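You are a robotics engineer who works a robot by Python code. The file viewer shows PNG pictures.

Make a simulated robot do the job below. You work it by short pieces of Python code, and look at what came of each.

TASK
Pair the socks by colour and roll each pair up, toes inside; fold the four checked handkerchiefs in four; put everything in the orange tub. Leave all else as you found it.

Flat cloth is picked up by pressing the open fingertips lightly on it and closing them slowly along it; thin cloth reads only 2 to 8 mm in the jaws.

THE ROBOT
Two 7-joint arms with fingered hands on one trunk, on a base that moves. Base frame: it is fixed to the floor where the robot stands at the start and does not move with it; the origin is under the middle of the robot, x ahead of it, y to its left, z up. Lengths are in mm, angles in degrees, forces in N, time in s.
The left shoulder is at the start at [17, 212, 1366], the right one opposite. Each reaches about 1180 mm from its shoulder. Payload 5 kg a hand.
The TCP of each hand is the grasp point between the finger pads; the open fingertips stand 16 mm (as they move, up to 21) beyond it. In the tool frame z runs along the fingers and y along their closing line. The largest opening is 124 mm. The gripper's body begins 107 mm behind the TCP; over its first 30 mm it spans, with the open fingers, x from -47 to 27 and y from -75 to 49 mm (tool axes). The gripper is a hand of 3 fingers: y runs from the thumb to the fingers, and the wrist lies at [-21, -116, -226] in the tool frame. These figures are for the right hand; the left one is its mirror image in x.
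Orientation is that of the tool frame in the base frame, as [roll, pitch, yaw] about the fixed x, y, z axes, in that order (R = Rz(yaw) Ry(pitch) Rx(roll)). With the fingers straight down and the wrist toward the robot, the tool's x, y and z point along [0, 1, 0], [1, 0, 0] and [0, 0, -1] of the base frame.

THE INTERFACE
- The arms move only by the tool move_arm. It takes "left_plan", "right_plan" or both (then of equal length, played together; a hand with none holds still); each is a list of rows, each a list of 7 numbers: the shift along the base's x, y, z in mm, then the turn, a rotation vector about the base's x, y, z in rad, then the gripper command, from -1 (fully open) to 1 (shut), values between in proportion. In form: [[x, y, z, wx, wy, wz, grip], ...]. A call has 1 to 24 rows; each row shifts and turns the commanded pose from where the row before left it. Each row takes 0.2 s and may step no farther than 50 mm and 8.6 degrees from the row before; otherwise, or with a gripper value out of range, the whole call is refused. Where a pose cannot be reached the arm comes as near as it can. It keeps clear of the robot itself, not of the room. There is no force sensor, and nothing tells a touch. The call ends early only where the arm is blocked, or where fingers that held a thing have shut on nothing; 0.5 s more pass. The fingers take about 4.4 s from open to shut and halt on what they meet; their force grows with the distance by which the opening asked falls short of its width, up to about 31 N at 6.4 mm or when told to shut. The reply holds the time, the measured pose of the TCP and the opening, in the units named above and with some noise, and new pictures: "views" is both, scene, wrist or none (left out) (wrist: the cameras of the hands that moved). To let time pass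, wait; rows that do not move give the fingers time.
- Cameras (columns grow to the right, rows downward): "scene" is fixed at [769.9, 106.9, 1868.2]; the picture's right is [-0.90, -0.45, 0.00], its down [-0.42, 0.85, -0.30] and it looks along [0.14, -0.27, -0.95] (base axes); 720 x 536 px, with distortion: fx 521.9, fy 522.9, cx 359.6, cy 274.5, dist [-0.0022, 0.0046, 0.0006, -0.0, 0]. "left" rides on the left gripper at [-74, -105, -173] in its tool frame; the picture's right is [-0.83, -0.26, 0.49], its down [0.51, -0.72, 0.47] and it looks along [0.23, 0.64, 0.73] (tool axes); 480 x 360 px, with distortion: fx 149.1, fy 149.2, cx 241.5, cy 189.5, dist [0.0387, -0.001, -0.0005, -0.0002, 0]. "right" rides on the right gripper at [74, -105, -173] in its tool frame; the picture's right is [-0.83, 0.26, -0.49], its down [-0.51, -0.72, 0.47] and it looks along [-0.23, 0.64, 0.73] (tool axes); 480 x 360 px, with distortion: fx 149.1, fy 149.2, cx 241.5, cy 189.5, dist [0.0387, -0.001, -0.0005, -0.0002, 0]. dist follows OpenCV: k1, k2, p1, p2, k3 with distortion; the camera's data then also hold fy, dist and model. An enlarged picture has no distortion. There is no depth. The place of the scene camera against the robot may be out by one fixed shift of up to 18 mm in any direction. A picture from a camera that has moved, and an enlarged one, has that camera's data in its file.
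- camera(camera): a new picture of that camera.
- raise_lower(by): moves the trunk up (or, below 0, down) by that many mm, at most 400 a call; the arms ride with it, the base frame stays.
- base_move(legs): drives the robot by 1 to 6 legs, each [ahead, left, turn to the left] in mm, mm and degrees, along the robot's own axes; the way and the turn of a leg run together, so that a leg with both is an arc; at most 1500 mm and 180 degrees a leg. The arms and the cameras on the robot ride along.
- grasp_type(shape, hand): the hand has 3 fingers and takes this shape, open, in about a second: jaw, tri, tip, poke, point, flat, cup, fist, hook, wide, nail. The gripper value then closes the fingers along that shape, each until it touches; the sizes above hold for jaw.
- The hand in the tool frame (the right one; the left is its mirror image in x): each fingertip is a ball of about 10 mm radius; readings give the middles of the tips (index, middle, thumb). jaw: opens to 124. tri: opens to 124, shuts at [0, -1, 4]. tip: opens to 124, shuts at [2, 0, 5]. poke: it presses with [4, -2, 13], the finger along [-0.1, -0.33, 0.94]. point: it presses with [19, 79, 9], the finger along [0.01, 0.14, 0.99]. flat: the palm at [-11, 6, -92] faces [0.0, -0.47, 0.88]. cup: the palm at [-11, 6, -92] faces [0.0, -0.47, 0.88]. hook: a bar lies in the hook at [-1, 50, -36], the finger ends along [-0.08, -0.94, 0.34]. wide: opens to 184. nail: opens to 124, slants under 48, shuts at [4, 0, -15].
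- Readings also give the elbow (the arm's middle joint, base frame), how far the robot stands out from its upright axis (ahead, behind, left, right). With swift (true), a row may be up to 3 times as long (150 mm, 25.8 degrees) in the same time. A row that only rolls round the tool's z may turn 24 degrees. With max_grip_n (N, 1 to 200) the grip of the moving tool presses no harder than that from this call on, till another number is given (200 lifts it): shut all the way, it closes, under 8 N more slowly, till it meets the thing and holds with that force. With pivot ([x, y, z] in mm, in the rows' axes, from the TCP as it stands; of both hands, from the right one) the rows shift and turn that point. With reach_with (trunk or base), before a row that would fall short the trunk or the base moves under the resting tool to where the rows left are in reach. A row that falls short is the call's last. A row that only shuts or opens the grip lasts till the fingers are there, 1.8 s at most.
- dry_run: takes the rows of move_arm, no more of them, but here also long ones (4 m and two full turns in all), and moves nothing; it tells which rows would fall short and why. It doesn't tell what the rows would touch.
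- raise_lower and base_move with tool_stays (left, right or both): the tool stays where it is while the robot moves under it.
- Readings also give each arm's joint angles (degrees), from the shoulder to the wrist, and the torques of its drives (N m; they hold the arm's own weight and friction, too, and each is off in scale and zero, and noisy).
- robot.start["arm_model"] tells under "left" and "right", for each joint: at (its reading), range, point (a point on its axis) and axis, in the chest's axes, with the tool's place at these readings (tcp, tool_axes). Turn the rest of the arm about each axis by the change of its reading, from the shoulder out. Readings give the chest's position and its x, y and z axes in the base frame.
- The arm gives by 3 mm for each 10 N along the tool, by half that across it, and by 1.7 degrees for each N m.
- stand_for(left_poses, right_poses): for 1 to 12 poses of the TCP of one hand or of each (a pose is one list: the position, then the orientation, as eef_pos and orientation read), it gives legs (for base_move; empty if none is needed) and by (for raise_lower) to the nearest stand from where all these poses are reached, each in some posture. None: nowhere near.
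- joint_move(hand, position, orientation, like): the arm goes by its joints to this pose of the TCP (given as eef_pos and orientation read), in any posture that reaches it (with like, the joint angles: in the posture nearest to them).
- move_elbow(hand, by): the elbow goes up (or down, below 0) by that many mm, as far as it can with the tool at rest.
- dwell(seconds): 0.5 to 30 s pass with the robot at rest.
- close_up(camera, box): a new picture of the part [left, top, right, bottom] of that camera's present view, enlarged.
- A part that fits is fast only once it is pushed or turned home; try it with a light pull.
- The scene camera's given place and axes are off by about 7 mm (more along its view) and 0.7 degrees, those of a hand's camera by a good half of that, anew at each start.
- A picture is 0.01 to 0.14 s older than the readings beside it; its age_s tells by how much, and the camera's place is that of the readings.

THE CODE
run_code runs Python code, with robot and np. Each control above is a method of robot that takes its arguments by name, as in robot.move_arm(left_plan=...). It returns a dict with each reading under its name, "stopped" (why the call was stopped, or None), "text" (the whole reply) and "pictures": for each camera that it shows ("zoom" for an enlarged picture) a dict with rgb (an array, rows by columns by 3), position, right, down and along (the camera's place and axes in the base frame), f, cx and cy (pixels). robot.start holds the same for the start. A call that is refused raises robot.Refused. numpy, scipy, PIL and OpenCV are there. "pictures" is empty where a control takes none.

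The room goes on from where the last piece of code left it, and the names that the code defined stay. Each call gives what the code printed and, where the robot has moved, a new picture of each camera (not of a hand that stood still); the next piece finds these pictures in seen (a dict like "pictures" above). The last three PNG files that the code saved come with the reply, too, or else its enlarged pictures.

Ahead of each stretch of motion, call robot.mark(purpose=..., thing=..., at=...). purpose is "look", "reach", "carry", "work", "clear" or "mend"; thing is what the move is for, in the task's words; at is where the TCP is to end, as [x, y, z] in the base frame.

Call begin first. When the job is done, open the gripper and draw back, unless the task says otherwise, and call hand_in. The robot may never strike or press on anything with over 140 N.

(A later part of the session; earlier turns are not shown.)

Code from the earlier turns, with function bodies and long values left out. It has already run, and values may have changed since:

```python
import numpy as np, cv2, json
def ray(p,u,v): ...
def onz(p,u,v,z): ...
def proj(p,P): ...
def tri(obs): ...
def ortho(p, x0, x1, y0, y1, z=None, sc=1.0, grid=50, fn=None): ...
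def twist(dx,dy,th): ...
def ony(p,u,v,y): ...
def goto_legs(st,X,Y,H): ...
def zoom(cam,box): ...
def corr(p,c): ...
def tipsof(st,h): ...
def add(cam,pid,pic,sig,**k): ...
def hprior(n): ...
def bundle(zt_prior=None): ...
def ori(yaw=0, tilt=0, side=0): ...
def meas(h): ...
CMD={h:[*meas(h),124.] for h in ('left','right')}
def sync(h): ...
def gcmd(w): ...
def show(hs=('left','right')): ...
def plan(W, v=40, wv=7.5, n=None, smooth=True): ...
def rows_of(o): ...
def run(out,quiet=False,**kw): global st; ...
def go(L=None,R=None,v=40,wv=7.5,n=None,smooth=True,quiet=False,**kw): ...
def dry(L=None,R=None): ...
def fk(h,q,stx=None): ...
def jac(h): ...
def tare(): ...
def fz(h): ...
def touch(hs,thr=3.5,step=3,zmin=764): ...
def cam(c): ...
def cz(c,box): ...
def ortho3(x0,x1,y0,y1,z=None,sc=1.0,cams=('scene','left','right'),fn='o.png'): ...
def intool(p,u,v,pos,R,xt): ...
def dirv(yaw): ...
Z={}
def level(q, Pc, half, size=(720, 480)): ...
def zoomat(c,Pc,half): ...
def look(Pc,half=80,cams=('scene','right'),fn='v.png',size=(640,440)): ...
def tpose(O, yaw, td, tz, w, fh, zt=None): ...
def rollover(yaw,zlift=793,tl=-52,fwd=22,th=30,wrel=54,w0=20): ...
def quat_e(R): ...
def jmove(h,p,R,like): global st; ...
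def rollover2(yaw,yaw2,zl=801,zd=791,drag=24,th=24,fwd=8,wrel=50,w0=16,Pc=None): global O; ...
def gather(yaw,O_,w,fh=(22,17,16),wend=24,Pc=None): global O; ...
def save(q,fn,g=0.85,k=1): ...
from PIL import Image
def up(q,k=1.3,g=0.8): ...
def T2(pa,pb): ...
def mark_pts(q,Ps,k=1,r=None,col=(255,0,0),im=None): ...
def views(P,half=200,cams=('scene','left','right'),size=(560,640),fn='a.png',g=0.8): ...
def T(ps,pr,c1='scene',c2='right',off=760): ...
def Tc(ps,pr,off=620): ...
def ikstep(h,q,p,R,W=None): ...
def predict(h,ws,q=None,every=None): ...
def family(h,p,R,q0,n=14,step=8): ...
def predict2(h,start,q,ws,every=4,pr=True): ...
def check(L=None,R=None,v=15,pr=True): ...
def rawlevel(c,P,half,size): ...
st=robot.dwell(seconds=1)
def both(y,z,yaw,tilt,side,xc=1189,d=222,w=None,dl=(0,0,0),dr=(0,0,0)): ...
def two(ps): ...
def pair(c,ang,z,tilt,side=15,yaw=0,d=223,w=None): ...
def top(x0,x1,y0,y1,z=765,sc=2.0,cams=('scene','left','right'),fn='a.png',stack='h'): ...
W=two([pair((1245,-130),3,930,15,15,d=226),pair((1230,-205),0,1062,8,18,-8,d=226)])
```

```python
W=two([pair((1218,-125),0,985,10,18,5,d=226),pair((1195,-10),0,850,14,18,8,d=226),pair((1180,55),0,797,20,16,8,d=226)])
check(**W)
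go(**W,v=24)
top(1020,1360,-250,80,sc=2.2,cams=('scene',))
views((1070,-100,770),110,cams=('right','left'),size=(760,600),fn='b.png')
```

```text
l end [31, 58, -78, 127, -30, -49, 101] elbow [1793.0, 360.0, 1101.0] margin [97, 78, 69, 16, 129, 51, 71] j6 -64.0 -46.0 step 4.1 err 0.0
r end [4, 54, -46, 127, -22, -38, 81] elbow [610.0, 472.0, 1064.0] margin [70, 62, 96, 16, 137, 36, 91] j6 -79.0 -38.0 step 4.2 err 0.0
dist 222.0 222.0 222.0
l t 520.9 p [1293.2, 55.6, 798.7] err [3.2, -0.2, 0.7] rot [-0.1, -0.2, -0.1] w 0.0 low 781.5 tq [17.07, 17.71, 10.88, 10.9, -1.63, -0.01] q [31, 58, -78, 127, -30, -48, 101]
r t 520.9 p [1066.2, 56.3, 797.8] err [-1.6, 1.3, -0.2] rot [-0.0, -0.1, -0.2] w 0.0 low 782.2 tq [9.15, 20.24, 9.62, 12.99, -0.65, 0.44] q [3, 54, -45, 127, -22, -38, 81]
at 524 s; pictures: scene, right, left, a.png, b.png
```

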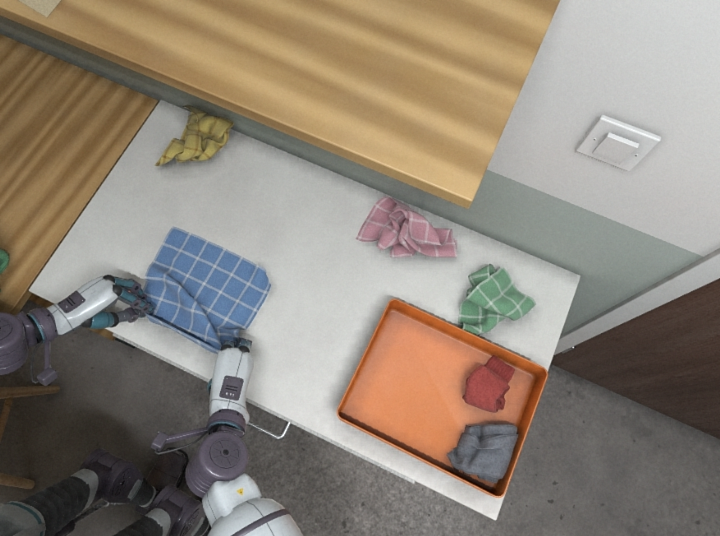

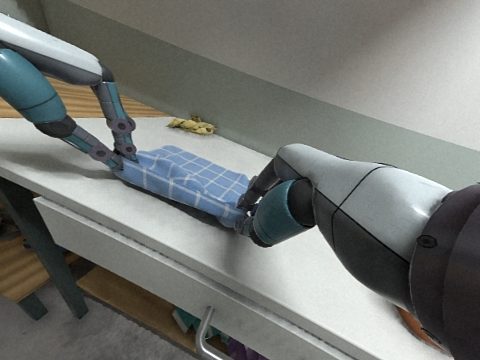

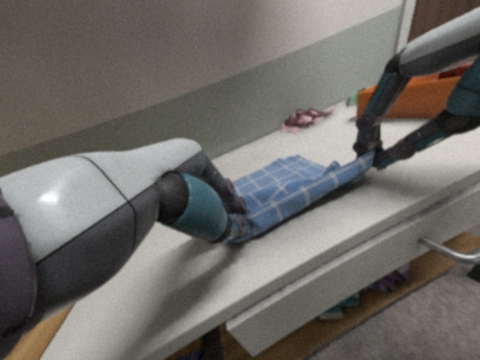

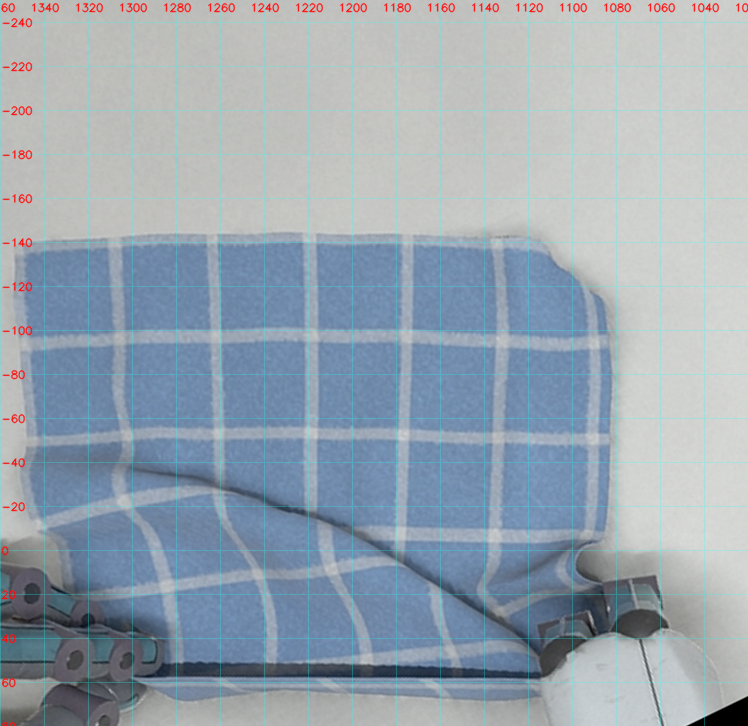

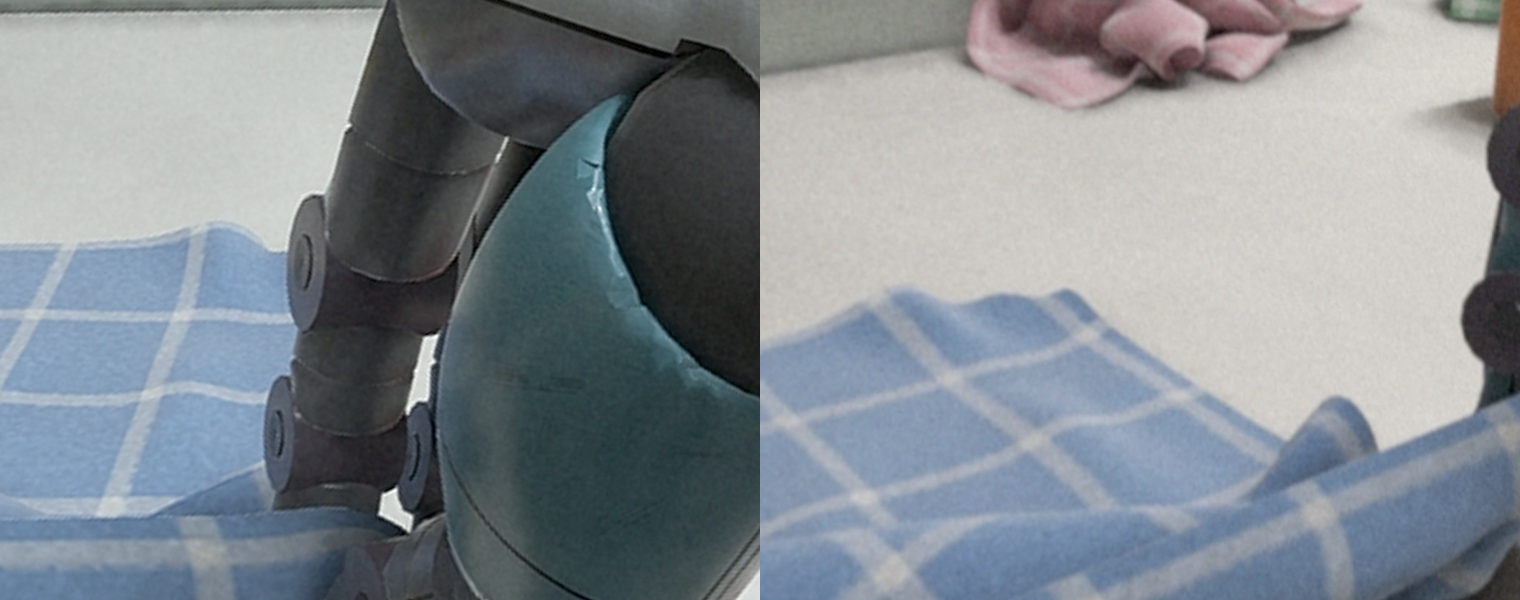

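```python
robot.mark(purpose='work',thing='blue handkerchief, pull it flat',at=[1345,105,815])
W=two([pair((1205,85),0,812,15,16,10,d=226),pair((1235,112),0,815,12,16,12,d=226)])
check(**W)
go(**W,v=12)
top(1060,1400,-200,130,sc=2.2,cams=('scene',))
```

```text
l end [33, 69, -81, 133, -21, -43, 97] elbow [1840.0, 385.0, 1177.0] margin [97, 78, 66, 11, 134, 66, 72] j6 -49.0 -43.0 step 2.6 err 0.0001
r end [9, 53, -53, 134, -11, -49, 72] elbow [619.0, 451.0, 1054.0] margin [70, 76, 94, 10, 142, 66, 91] j6 -49.0 -38.0 step 2.8 err 0.0
dist 222.0 222.0 222.0
l t 526.0 p [1348.1, 111.9, 815.1] err [3.1, -0.9, -0.9] rot [0.1, 0.0, -0.1] w 0.0 low 797.2 tq [14.6, 22.02, 9.37, 10.52, -1.29, 0.03] q [32, 69, -79, 133, -20, -42, 97]
r t 526.0 p [1122.1, 112.9, 815.2] err [-0.7, 0.9, -0.8] rot [-0.1, 0.1, -0.1] w 0.0 low 798.9 tq [8.69, 17.53, 9.04, 14.79, -0.72, 0.64] q [8, 53, -53, 134, -11, -49, 72]
at 527 s; pictures: scene, right, left, a.png
```

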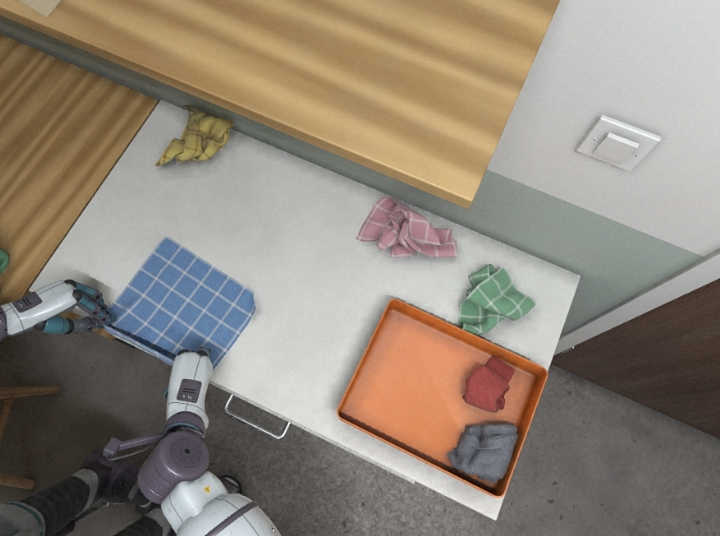

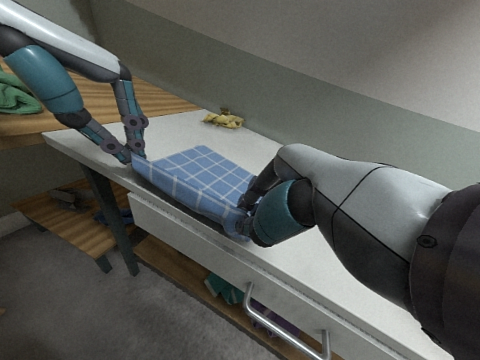

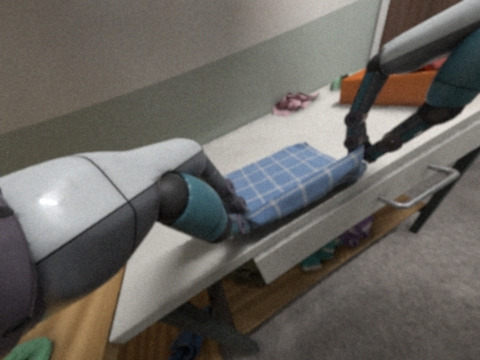

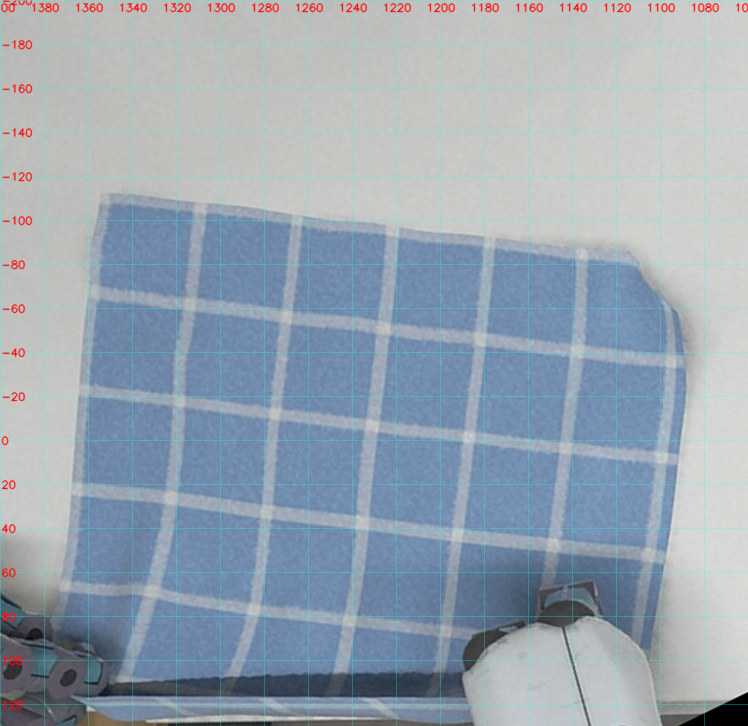

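```python
robot.mark(purpose='work',thing='blue handkerchief, first fold',at=[1334,-92,786])
W=two([pair((1236,45),-6.8,846,2,14,6,d=226),pair((1228,-25),-6.8,828,-14,12,3,d=226),pair((1223,-66),-6.8,792,-25,9,0,d=226)])
check(**W)
go(**W,v=17)
top(1060,1400,-140,90,sc=2.2,stack='v')
```

```text
l end [66, 47, -85, 103, 56, -62, 58] elbow [1734.0, 176.0, 1167.0] margin [98, 70, 62, 10, 108, 53, 75] j6 -62.0 -43.0 step 6.9 err 0.0001
r end [36, 35, -48, 108, 36, -85, 61] elbow [734.0, 268.0, 1007.0] margin [75, 58, 94, 8, 128, 30, 100] j6 -85.0 -49.0 step 5.2 err 0.0
dist 221.0 222.0 222.0
l t 530.8 p [1335.2, -79.9, 792.6] err [3.0, -1.3, -0.4] rot [0.3, 0.2, 0.2] w 0.0 low 775.5 tq [32.9, 9.48, 18.15, 5.33, -0.59, 0.31] q [66, 47, -86, 103, 57, -62, 58]
r t 530.8 p [1110.2, -52.9, 792.7] err [-1.4, -0.3, -0.3] rot [0.1, 0.0, 0.3] w 0.0 low 775.3 tq [25.26, 12.04, 12.64, 11.58, -0.17, 0.42] q [36, 35, -48, 108, 36, -85, 61]
at 533 s; pictures: scene, right, left, a.png
```

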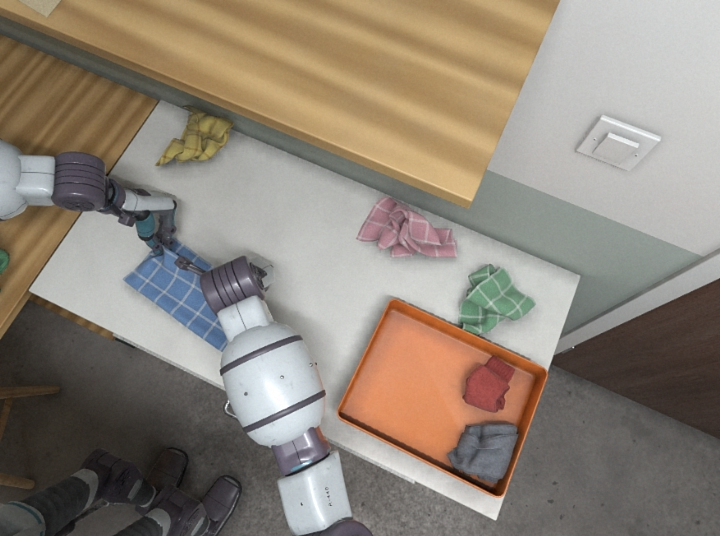

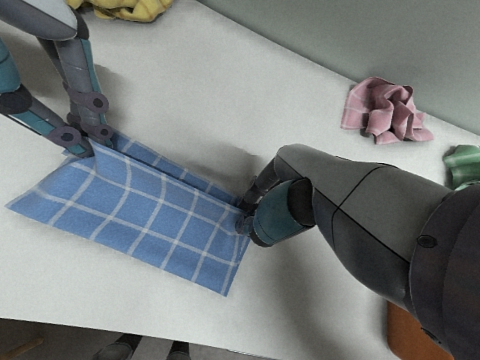

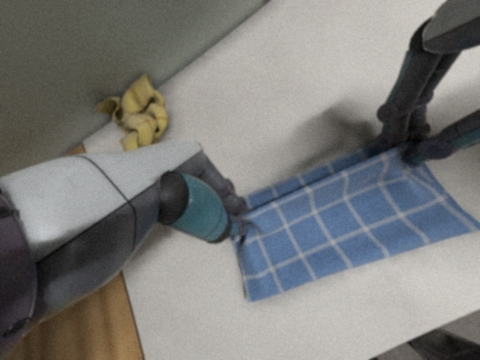

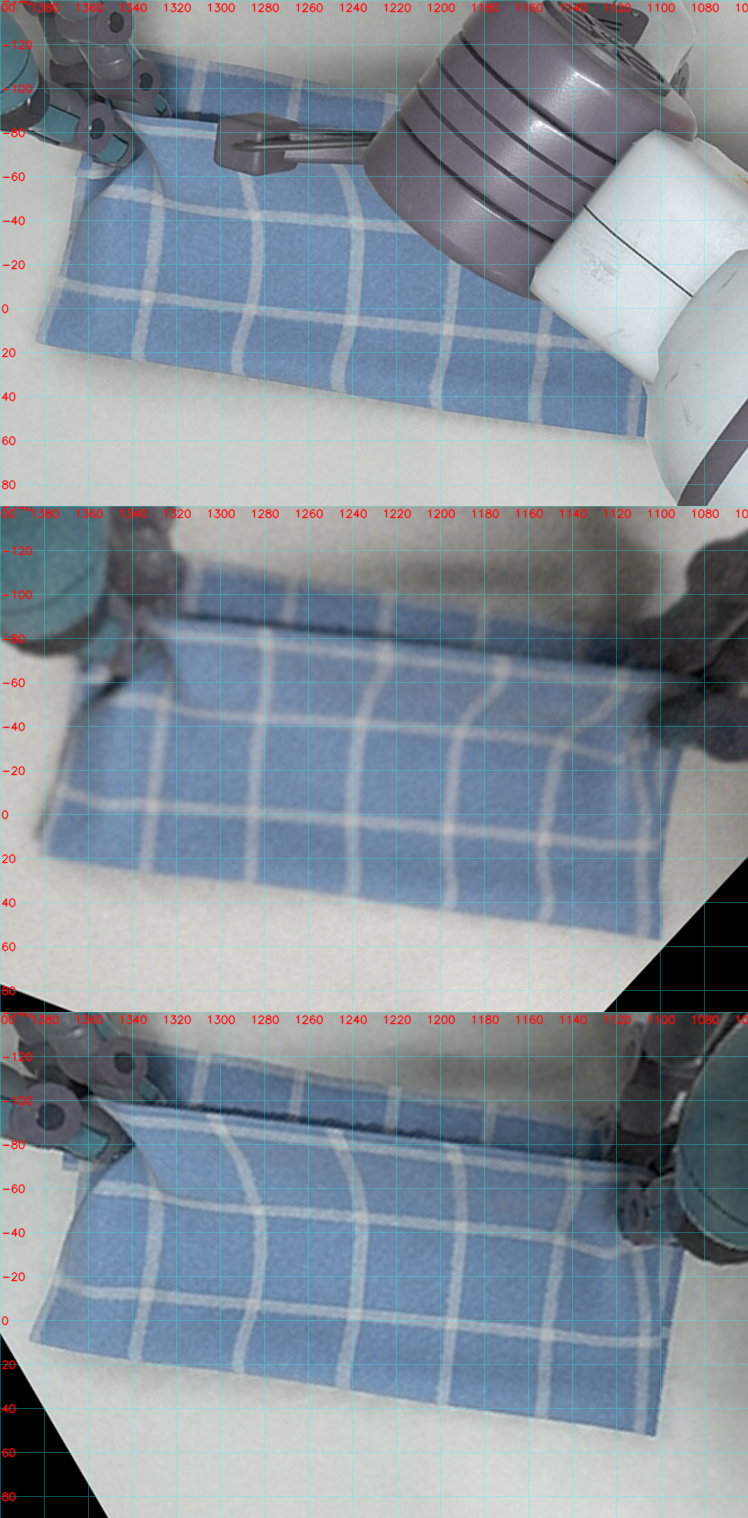

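```python
W=two([pair((1213,-76),-6.8,785,-25,9,0,d=225)]); go(**W,v=6,quiet=True)
robot.mark(purpose='clear',thing='blue handkerchief',at=[1340,-110,850])
W=two([pair((1212,-86),-6.8,790,-25,9,0,d=225,w=26),pair((1211,-94),-6.8,812,-20,9,0,d=235,w=36)])
go(**W,n=[6,3],quiet=True)
go(L=[((1400,-70,850),ori(-40,0,5),44)],R=[((1040,-30,850),ori(45,5,-5),44)],v=25)
top(1060,1400,-140,90,sc=2.2,stack='v')
```

```text
l t 543.3 p [1403.0, -71.9, 848.9] err [3.0, -1.9, -1.1] rot [0.0, -0.0, 0.3] w 44.1 low 832.7 tq [27.31, 12.96, 17.55, 4.27, -0.29, 1.22] q [68, 64, -88, 113, 57, -34, 21]
r t 543.3 p [1038.4, -30.3, 848.6] err [-1.6, -0.3, -1.4] rot [-0.0, 0.1, -0.0] w 43.0 low 832.0 tq [21.3, 19.74, 14.97, 9.62, 0.45, 1.35] q [34, 58, -52, 119, 53, -43, 8]
at 543 s; pictures: scene, right, left, a.png
```

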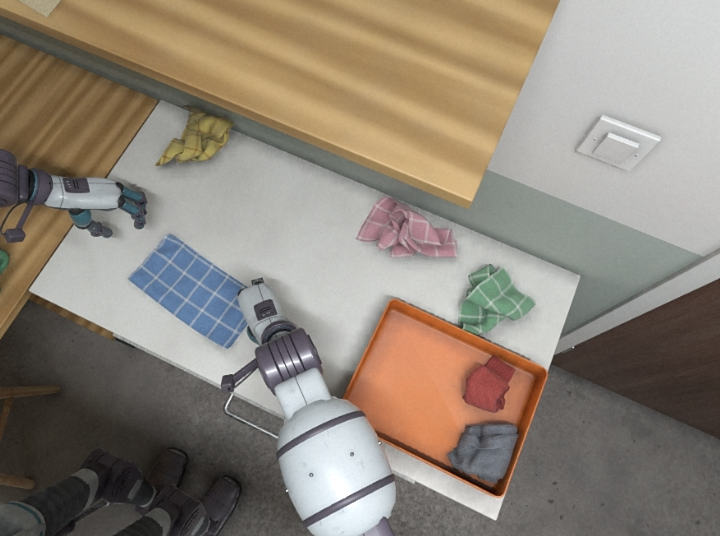

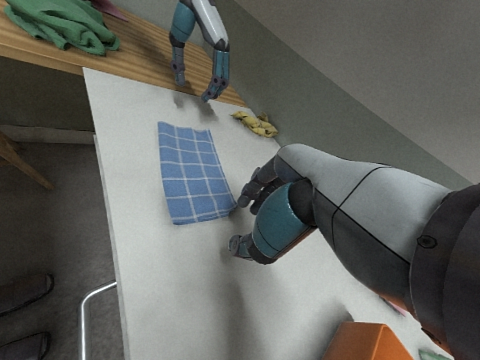

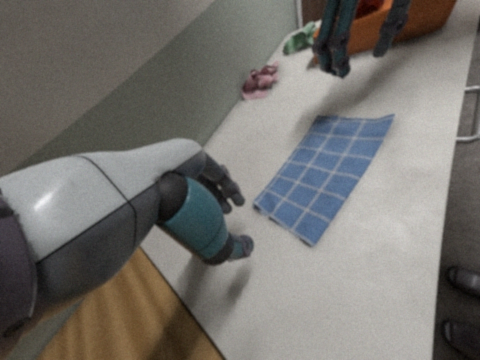

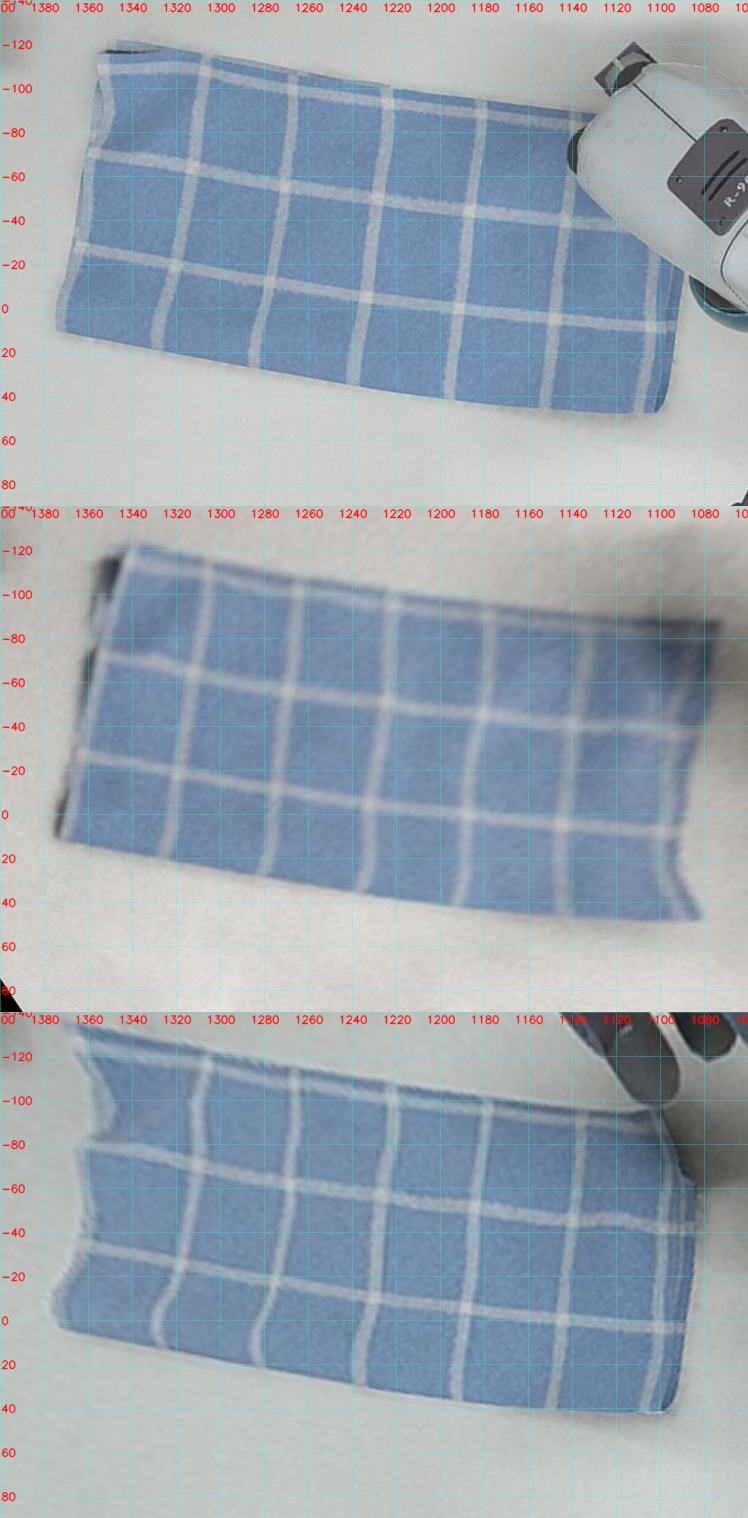

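```python
robot.mark(purpose='reach',thing='blue handkerchief, its middle',at=[1227,-37,776])
Rw=[((1170,-35,835),ori(72,2,0),56),((1227,-36,792),ori(82.5,1,0),56)]
check(R=Rw)
go(R=Rw,v=[30,18])
Tp=tipsof(st,'right'); print(Tp.round(1))
q=rawlevel('right',(1227,-36,770),75,(800,600)); im=mark_pts(q,Tp,1,9,(0,255,0)); im=mark_pts(q,[[p[0],p[1],766] for p in Tp]+[[1226.5,-36,766]],1,None,(255,0,0),im)
q2=rawlevel('left',(1227,-36,770),75,(800,600)); im2=mark_pts(q2,Tp,1,9,(0,255,0)); im2=mark_pts(q2,[[p[0],p[1],766] for p in Tp]+[[1226.5,-36,766]],1,None,(255,0,0),im2)
Image.fromarray(np.hstack([im,im2])).save('a.png')
Image.fromarray(ortho(rawlevel('right',(1227,-36,770),170,(1200,1000)),1060,1400,-140,90,z=766,sc=2.6,grid=20)).save('b.png')
```

```text
r end [49, 35, -67, 103, 65, -54, -28] elbow [736.0, 199.0, 1051.0] margin [100, 58, 80, 25, 99, 61, 144] j6 -54.0 -43.0 step 2.7 err 0.0
r t 545.6 p [1226.1, -36.3, 790.9] err [-0.9, -0.3, -1.1] rot [-0.2, 0.0, 0.0] w 55.1 low 776.4 tq [28.84, 6.4, 15.09, 10.22, 0.76, 1.0] q [49, 35, -68, 103, 65, -53, -28]
[[1264.9  -32.4  786.4]
 [1261.7  -56.8  787. ]
 [1187.1  -31.1  787.5]]
at 546 s; pictures: scene, right, a.png, b.png
```

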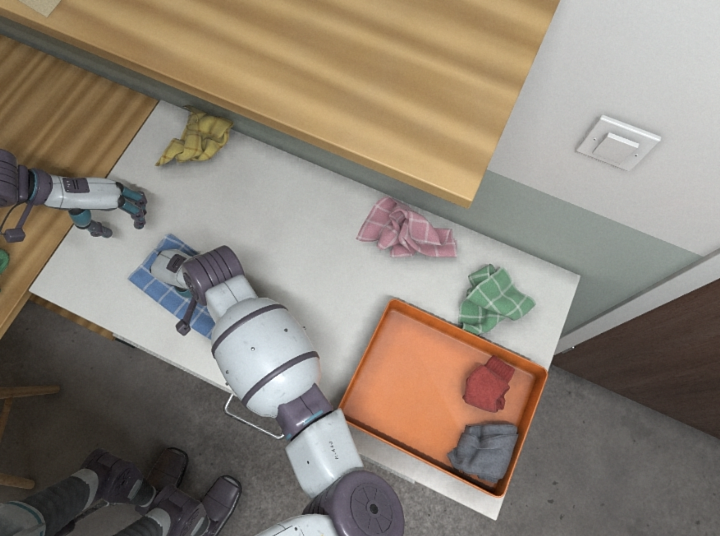

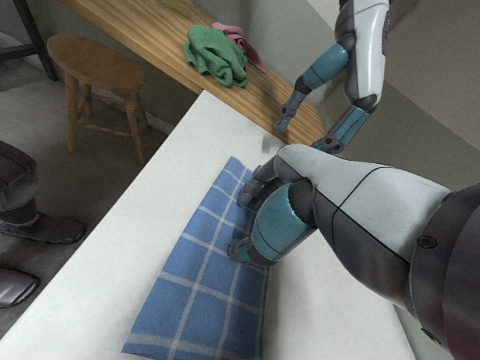

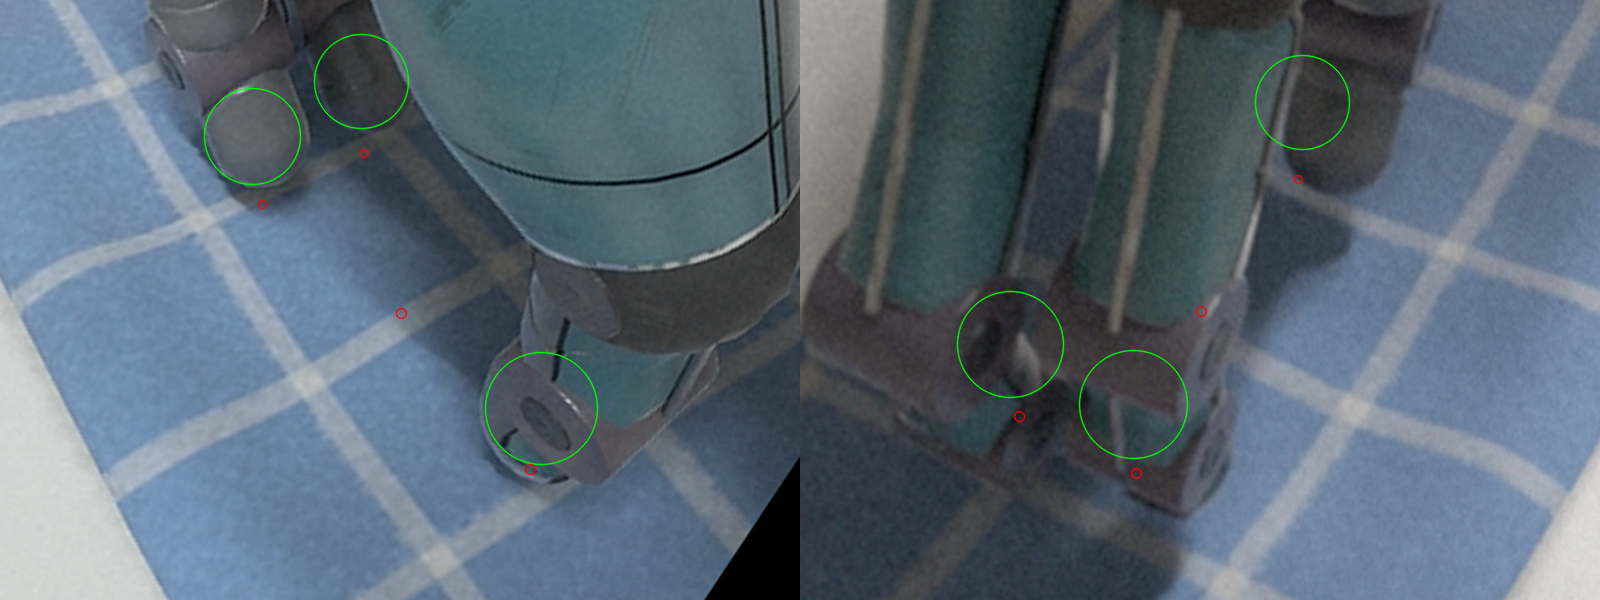

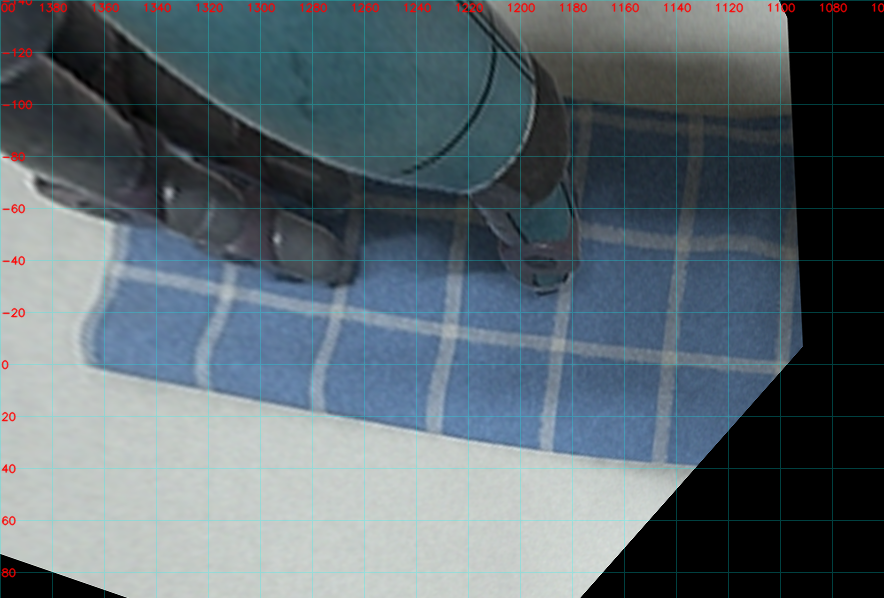

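```python
tare()
go(R=[((1222.5,-36,776),)],v=8); print(fz('right'))
robot.mark(purpose='work',thing='blue handkerchief, second fold',at=[1222,-36,930])
go(R=[(None,None,0),(None,None,0)],n=[12,2],max_grip_n=16); print(fz('right'),st['right_fingertips'])
go(R=[((1222.5,-36,830),)],v=14)
views((1222,-36,800),110,cams=('right','left'),size=(760,600))
```

```text
r t 546.7 p [1221.8, -35.8, 778.0] err [-0.7, 0.2, 2.0] rot [-0.1, 0.2, -0.1] w 55.3 low 763.4 tq [26.5, 8.38, 11.7, 8.72, 0.31, 0.49] q [48, 35, -68, 102, 65, -52, -29]
5.9
r t 551.4 p [1221.5, -36.3, 777.3] err [-1.0, -0.3, 1.3] rot [-0.0, -0.2, -0.1] w 5.6 low 763.9 tq [26.49, 7.73, 12.26, 9.93, 0.69, 0.44] q [48, 35, -68, 102, 65, -52, -30]
4.6 [[9.4, 11.6, 3.6], [-15.9, 8.6, 3.2], [1.6, -5.3, 0.7]]
r t 552.9 p [1221.4, -35.8, 829.2] err [-1.1, 0.2, -0.8] rot [-0.0, -0.1, -0.1] w 0.5 low 815.6 tq [30.14, 7.22, 15.34, 10.38, 0.83, 1.07] q [50, 37, -66, 107, 66, -56, -26]
at 553 s; pictures: scene, right, a.png
```

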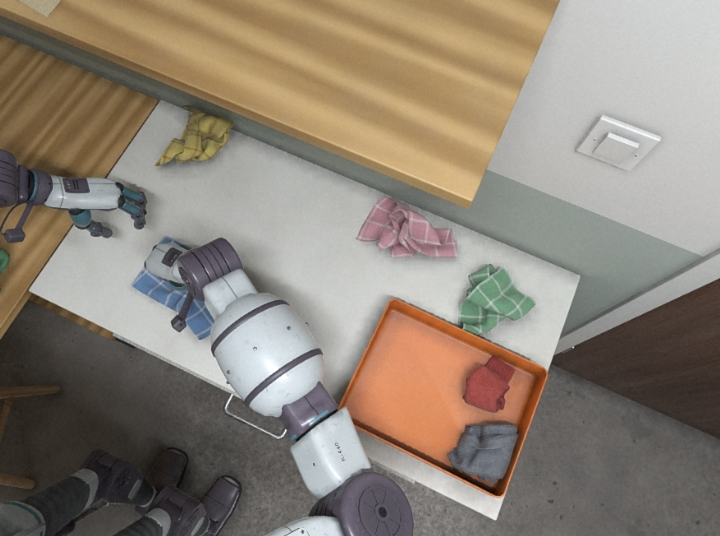

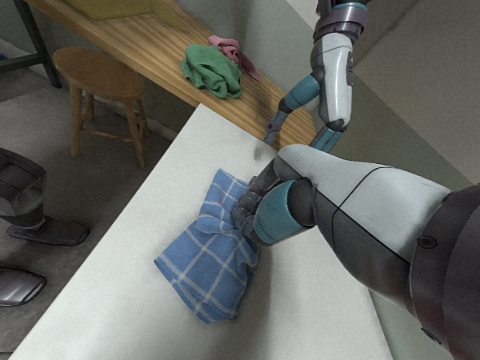

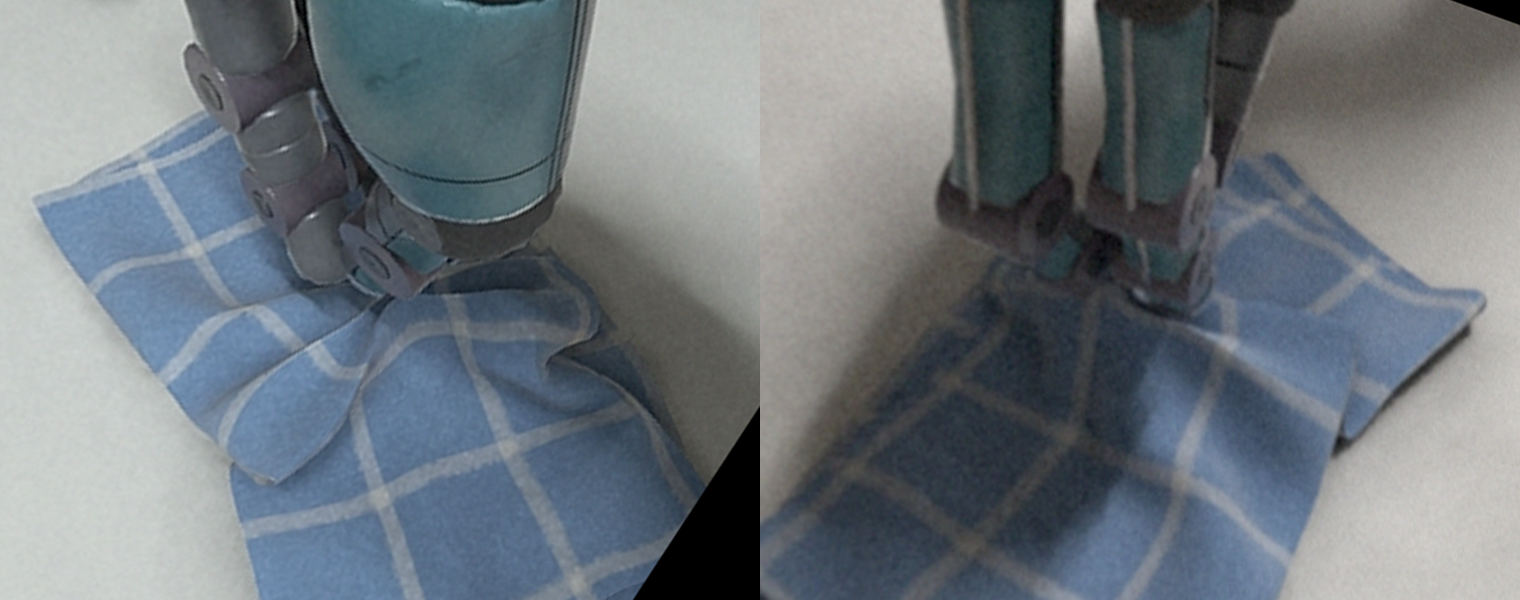

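```python
print(st['right_fingertips'])
top(1060,1400,-140,90,sc=2.2,cams=('scene',),fn='b.png')
a1=rawlevel('right',(1222,-36,805),60,(800,700)); a2=rawlevel('left',(1222,-36,800),100,(800,700))
Image.fromarray(np.hstack([up(a1,1,.7),up(a2,1,.7)])).save('a.png')
print(tri([(Z['right'],380,305),(Z['left'],1190-760,320)]) if False else '')
```

```text
[[8.7, 8.3, 3.8], [-14.2, 6.0, 3.6], [-0.4, -1.4, 0.6]]
at 553 s; pictures: b.png, a.png
```

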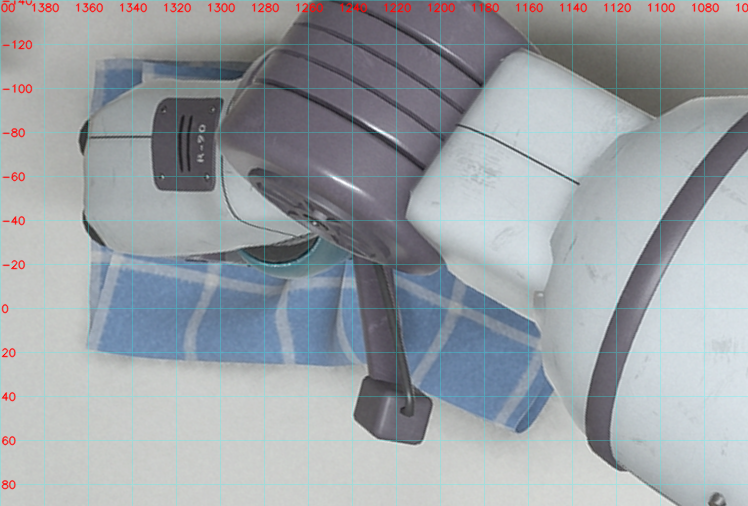

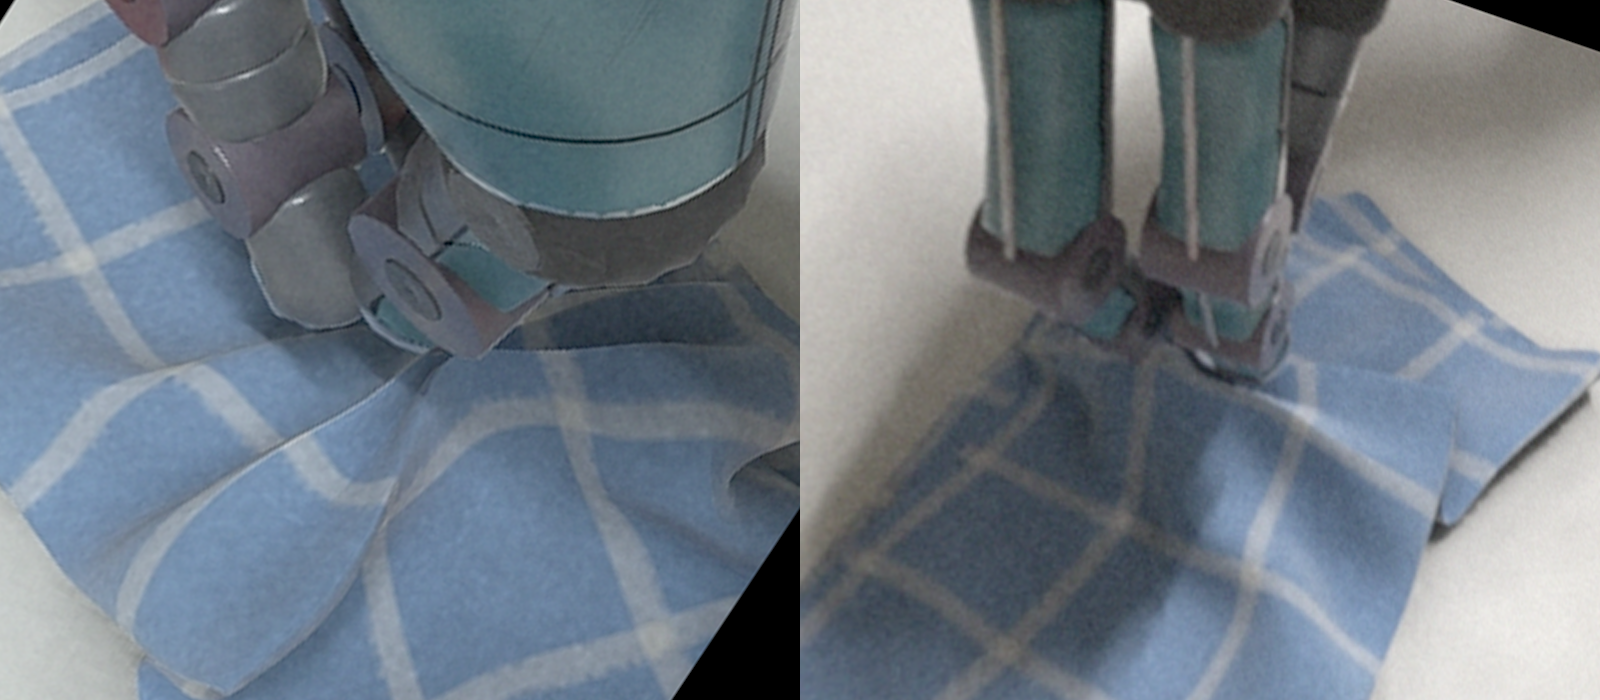

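```python
print(tri([(a1,90,262),(a2,455,570)]),tri([(a1,180,375),(a2,505,410)]),tri([(a1,655,635),(a2,665,330)]))
a3=rawlevel('right',(1222,-36,775),150,(1100,900)); Image.fromarray(up(a3,1,.7)).save('a.png')
```

```text
(array([1273.3,   -7.8,  794.7]), [np.float64(6.0), np.float64(6.0)]) (array([1237.9,   -5.4,  808.7]), [np.float64(2.0), np.float64(2.0)]) (array([1171.3,   -3.7,  797.9]), [np.float64(28.8), np.float64(28.8)])
at 553 s; pictures: a.png
```

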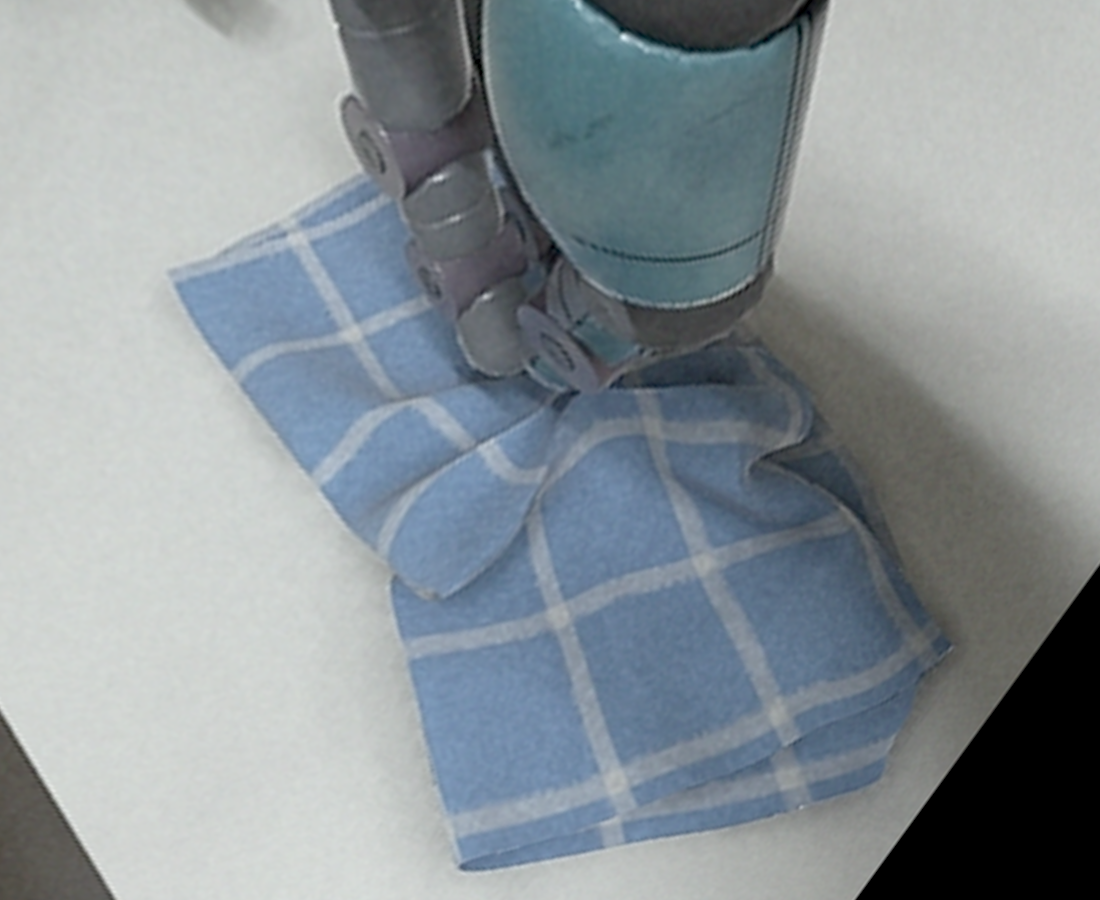

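```python
go(R=[((1222.5,-36,870),)],v=12)
a1=rawlevel('right',(1222,-36,800),130,(800,700)); a2=rawlevel('left',(1222,-36,810),130,(800,700))
Image.fromarray(np.hstack([up(a1,1,.7),up(a2,1,.7)])).save('a.png'); print(st['right_fingertips'])
```

```text
!!  stopped in row 4 (right hand): the held thing left the tool; the commanded pose is now the measured one {'stopped in row 4 (right hand)': 'the held thing left the tool; the commanded pose is now the measured one'}
r t 554.7 p [1221.2, -35.7, 869.3] err [-1.3, 0.3, -0.7] rot [-0.0, -0.1, -0.1] w 0.0 low 854.7 tq [29.63, 6.6, 15.47, 9.9, 0.74, 1.16] q [53, 38, -66, 110, 67, -58, -23]
[[8.8, 6.1, 4.7], [-14.9, 3.0, 4.3], [-0.4, -6.7, 2.9]]
at 555 s; pictures: scene, right, a.png
```

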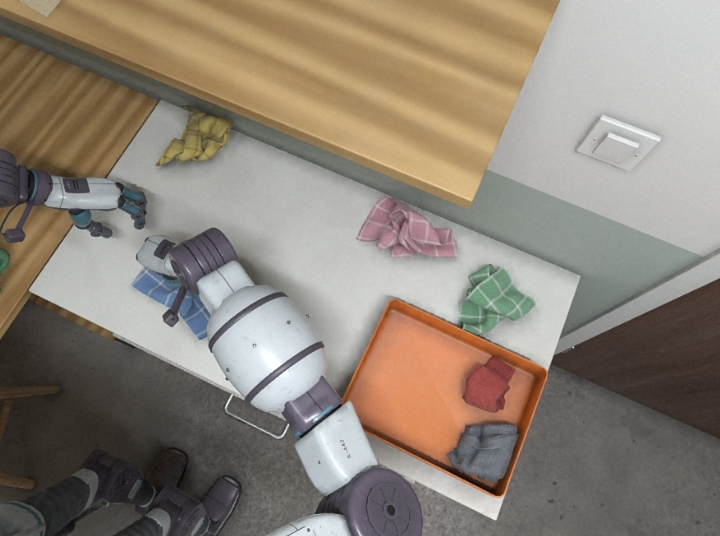

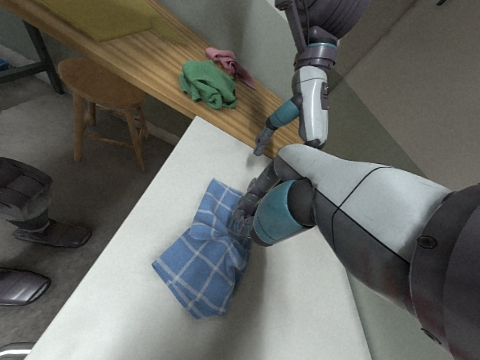

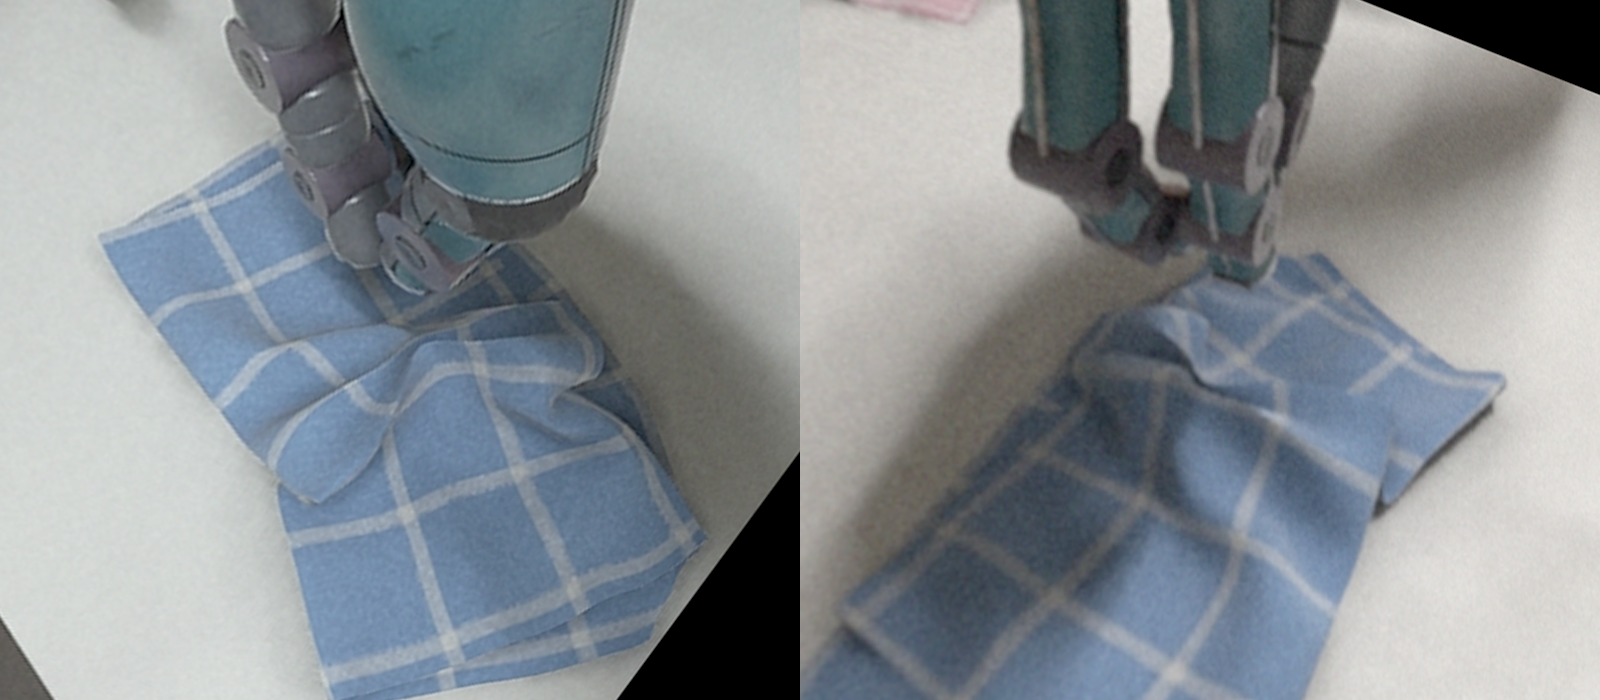

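```python
sync('right'); CMD['right'][2]=0
a1=rawlevel('right',(1225,-30,780),85,(900,800)); a2=rawlevel('left',(1225,-30,780),95,(900,800))
Image.fromarray(np.hstack([up(a1,1,.7),up(a2,1,.7)])).save('a.png')
i1=ortho(rawlevel('right',(1227,-36,770),170,(1200,1000)),1080,1380,-130,80,z=768,sc=2.8,grid=20)
i2=ortho(rawlevel('left',(1227,-36,770),170,(1200,1000)),1080,1380,-130,80,z=768,sc=2.8,grid=20)
Image.fromarray((255*(np.hstack([i1,i2])/255.)**.7).astype(np.uint8)).save('b.png')
```

```text
at 555 s; pictures: a.png, b.png
```

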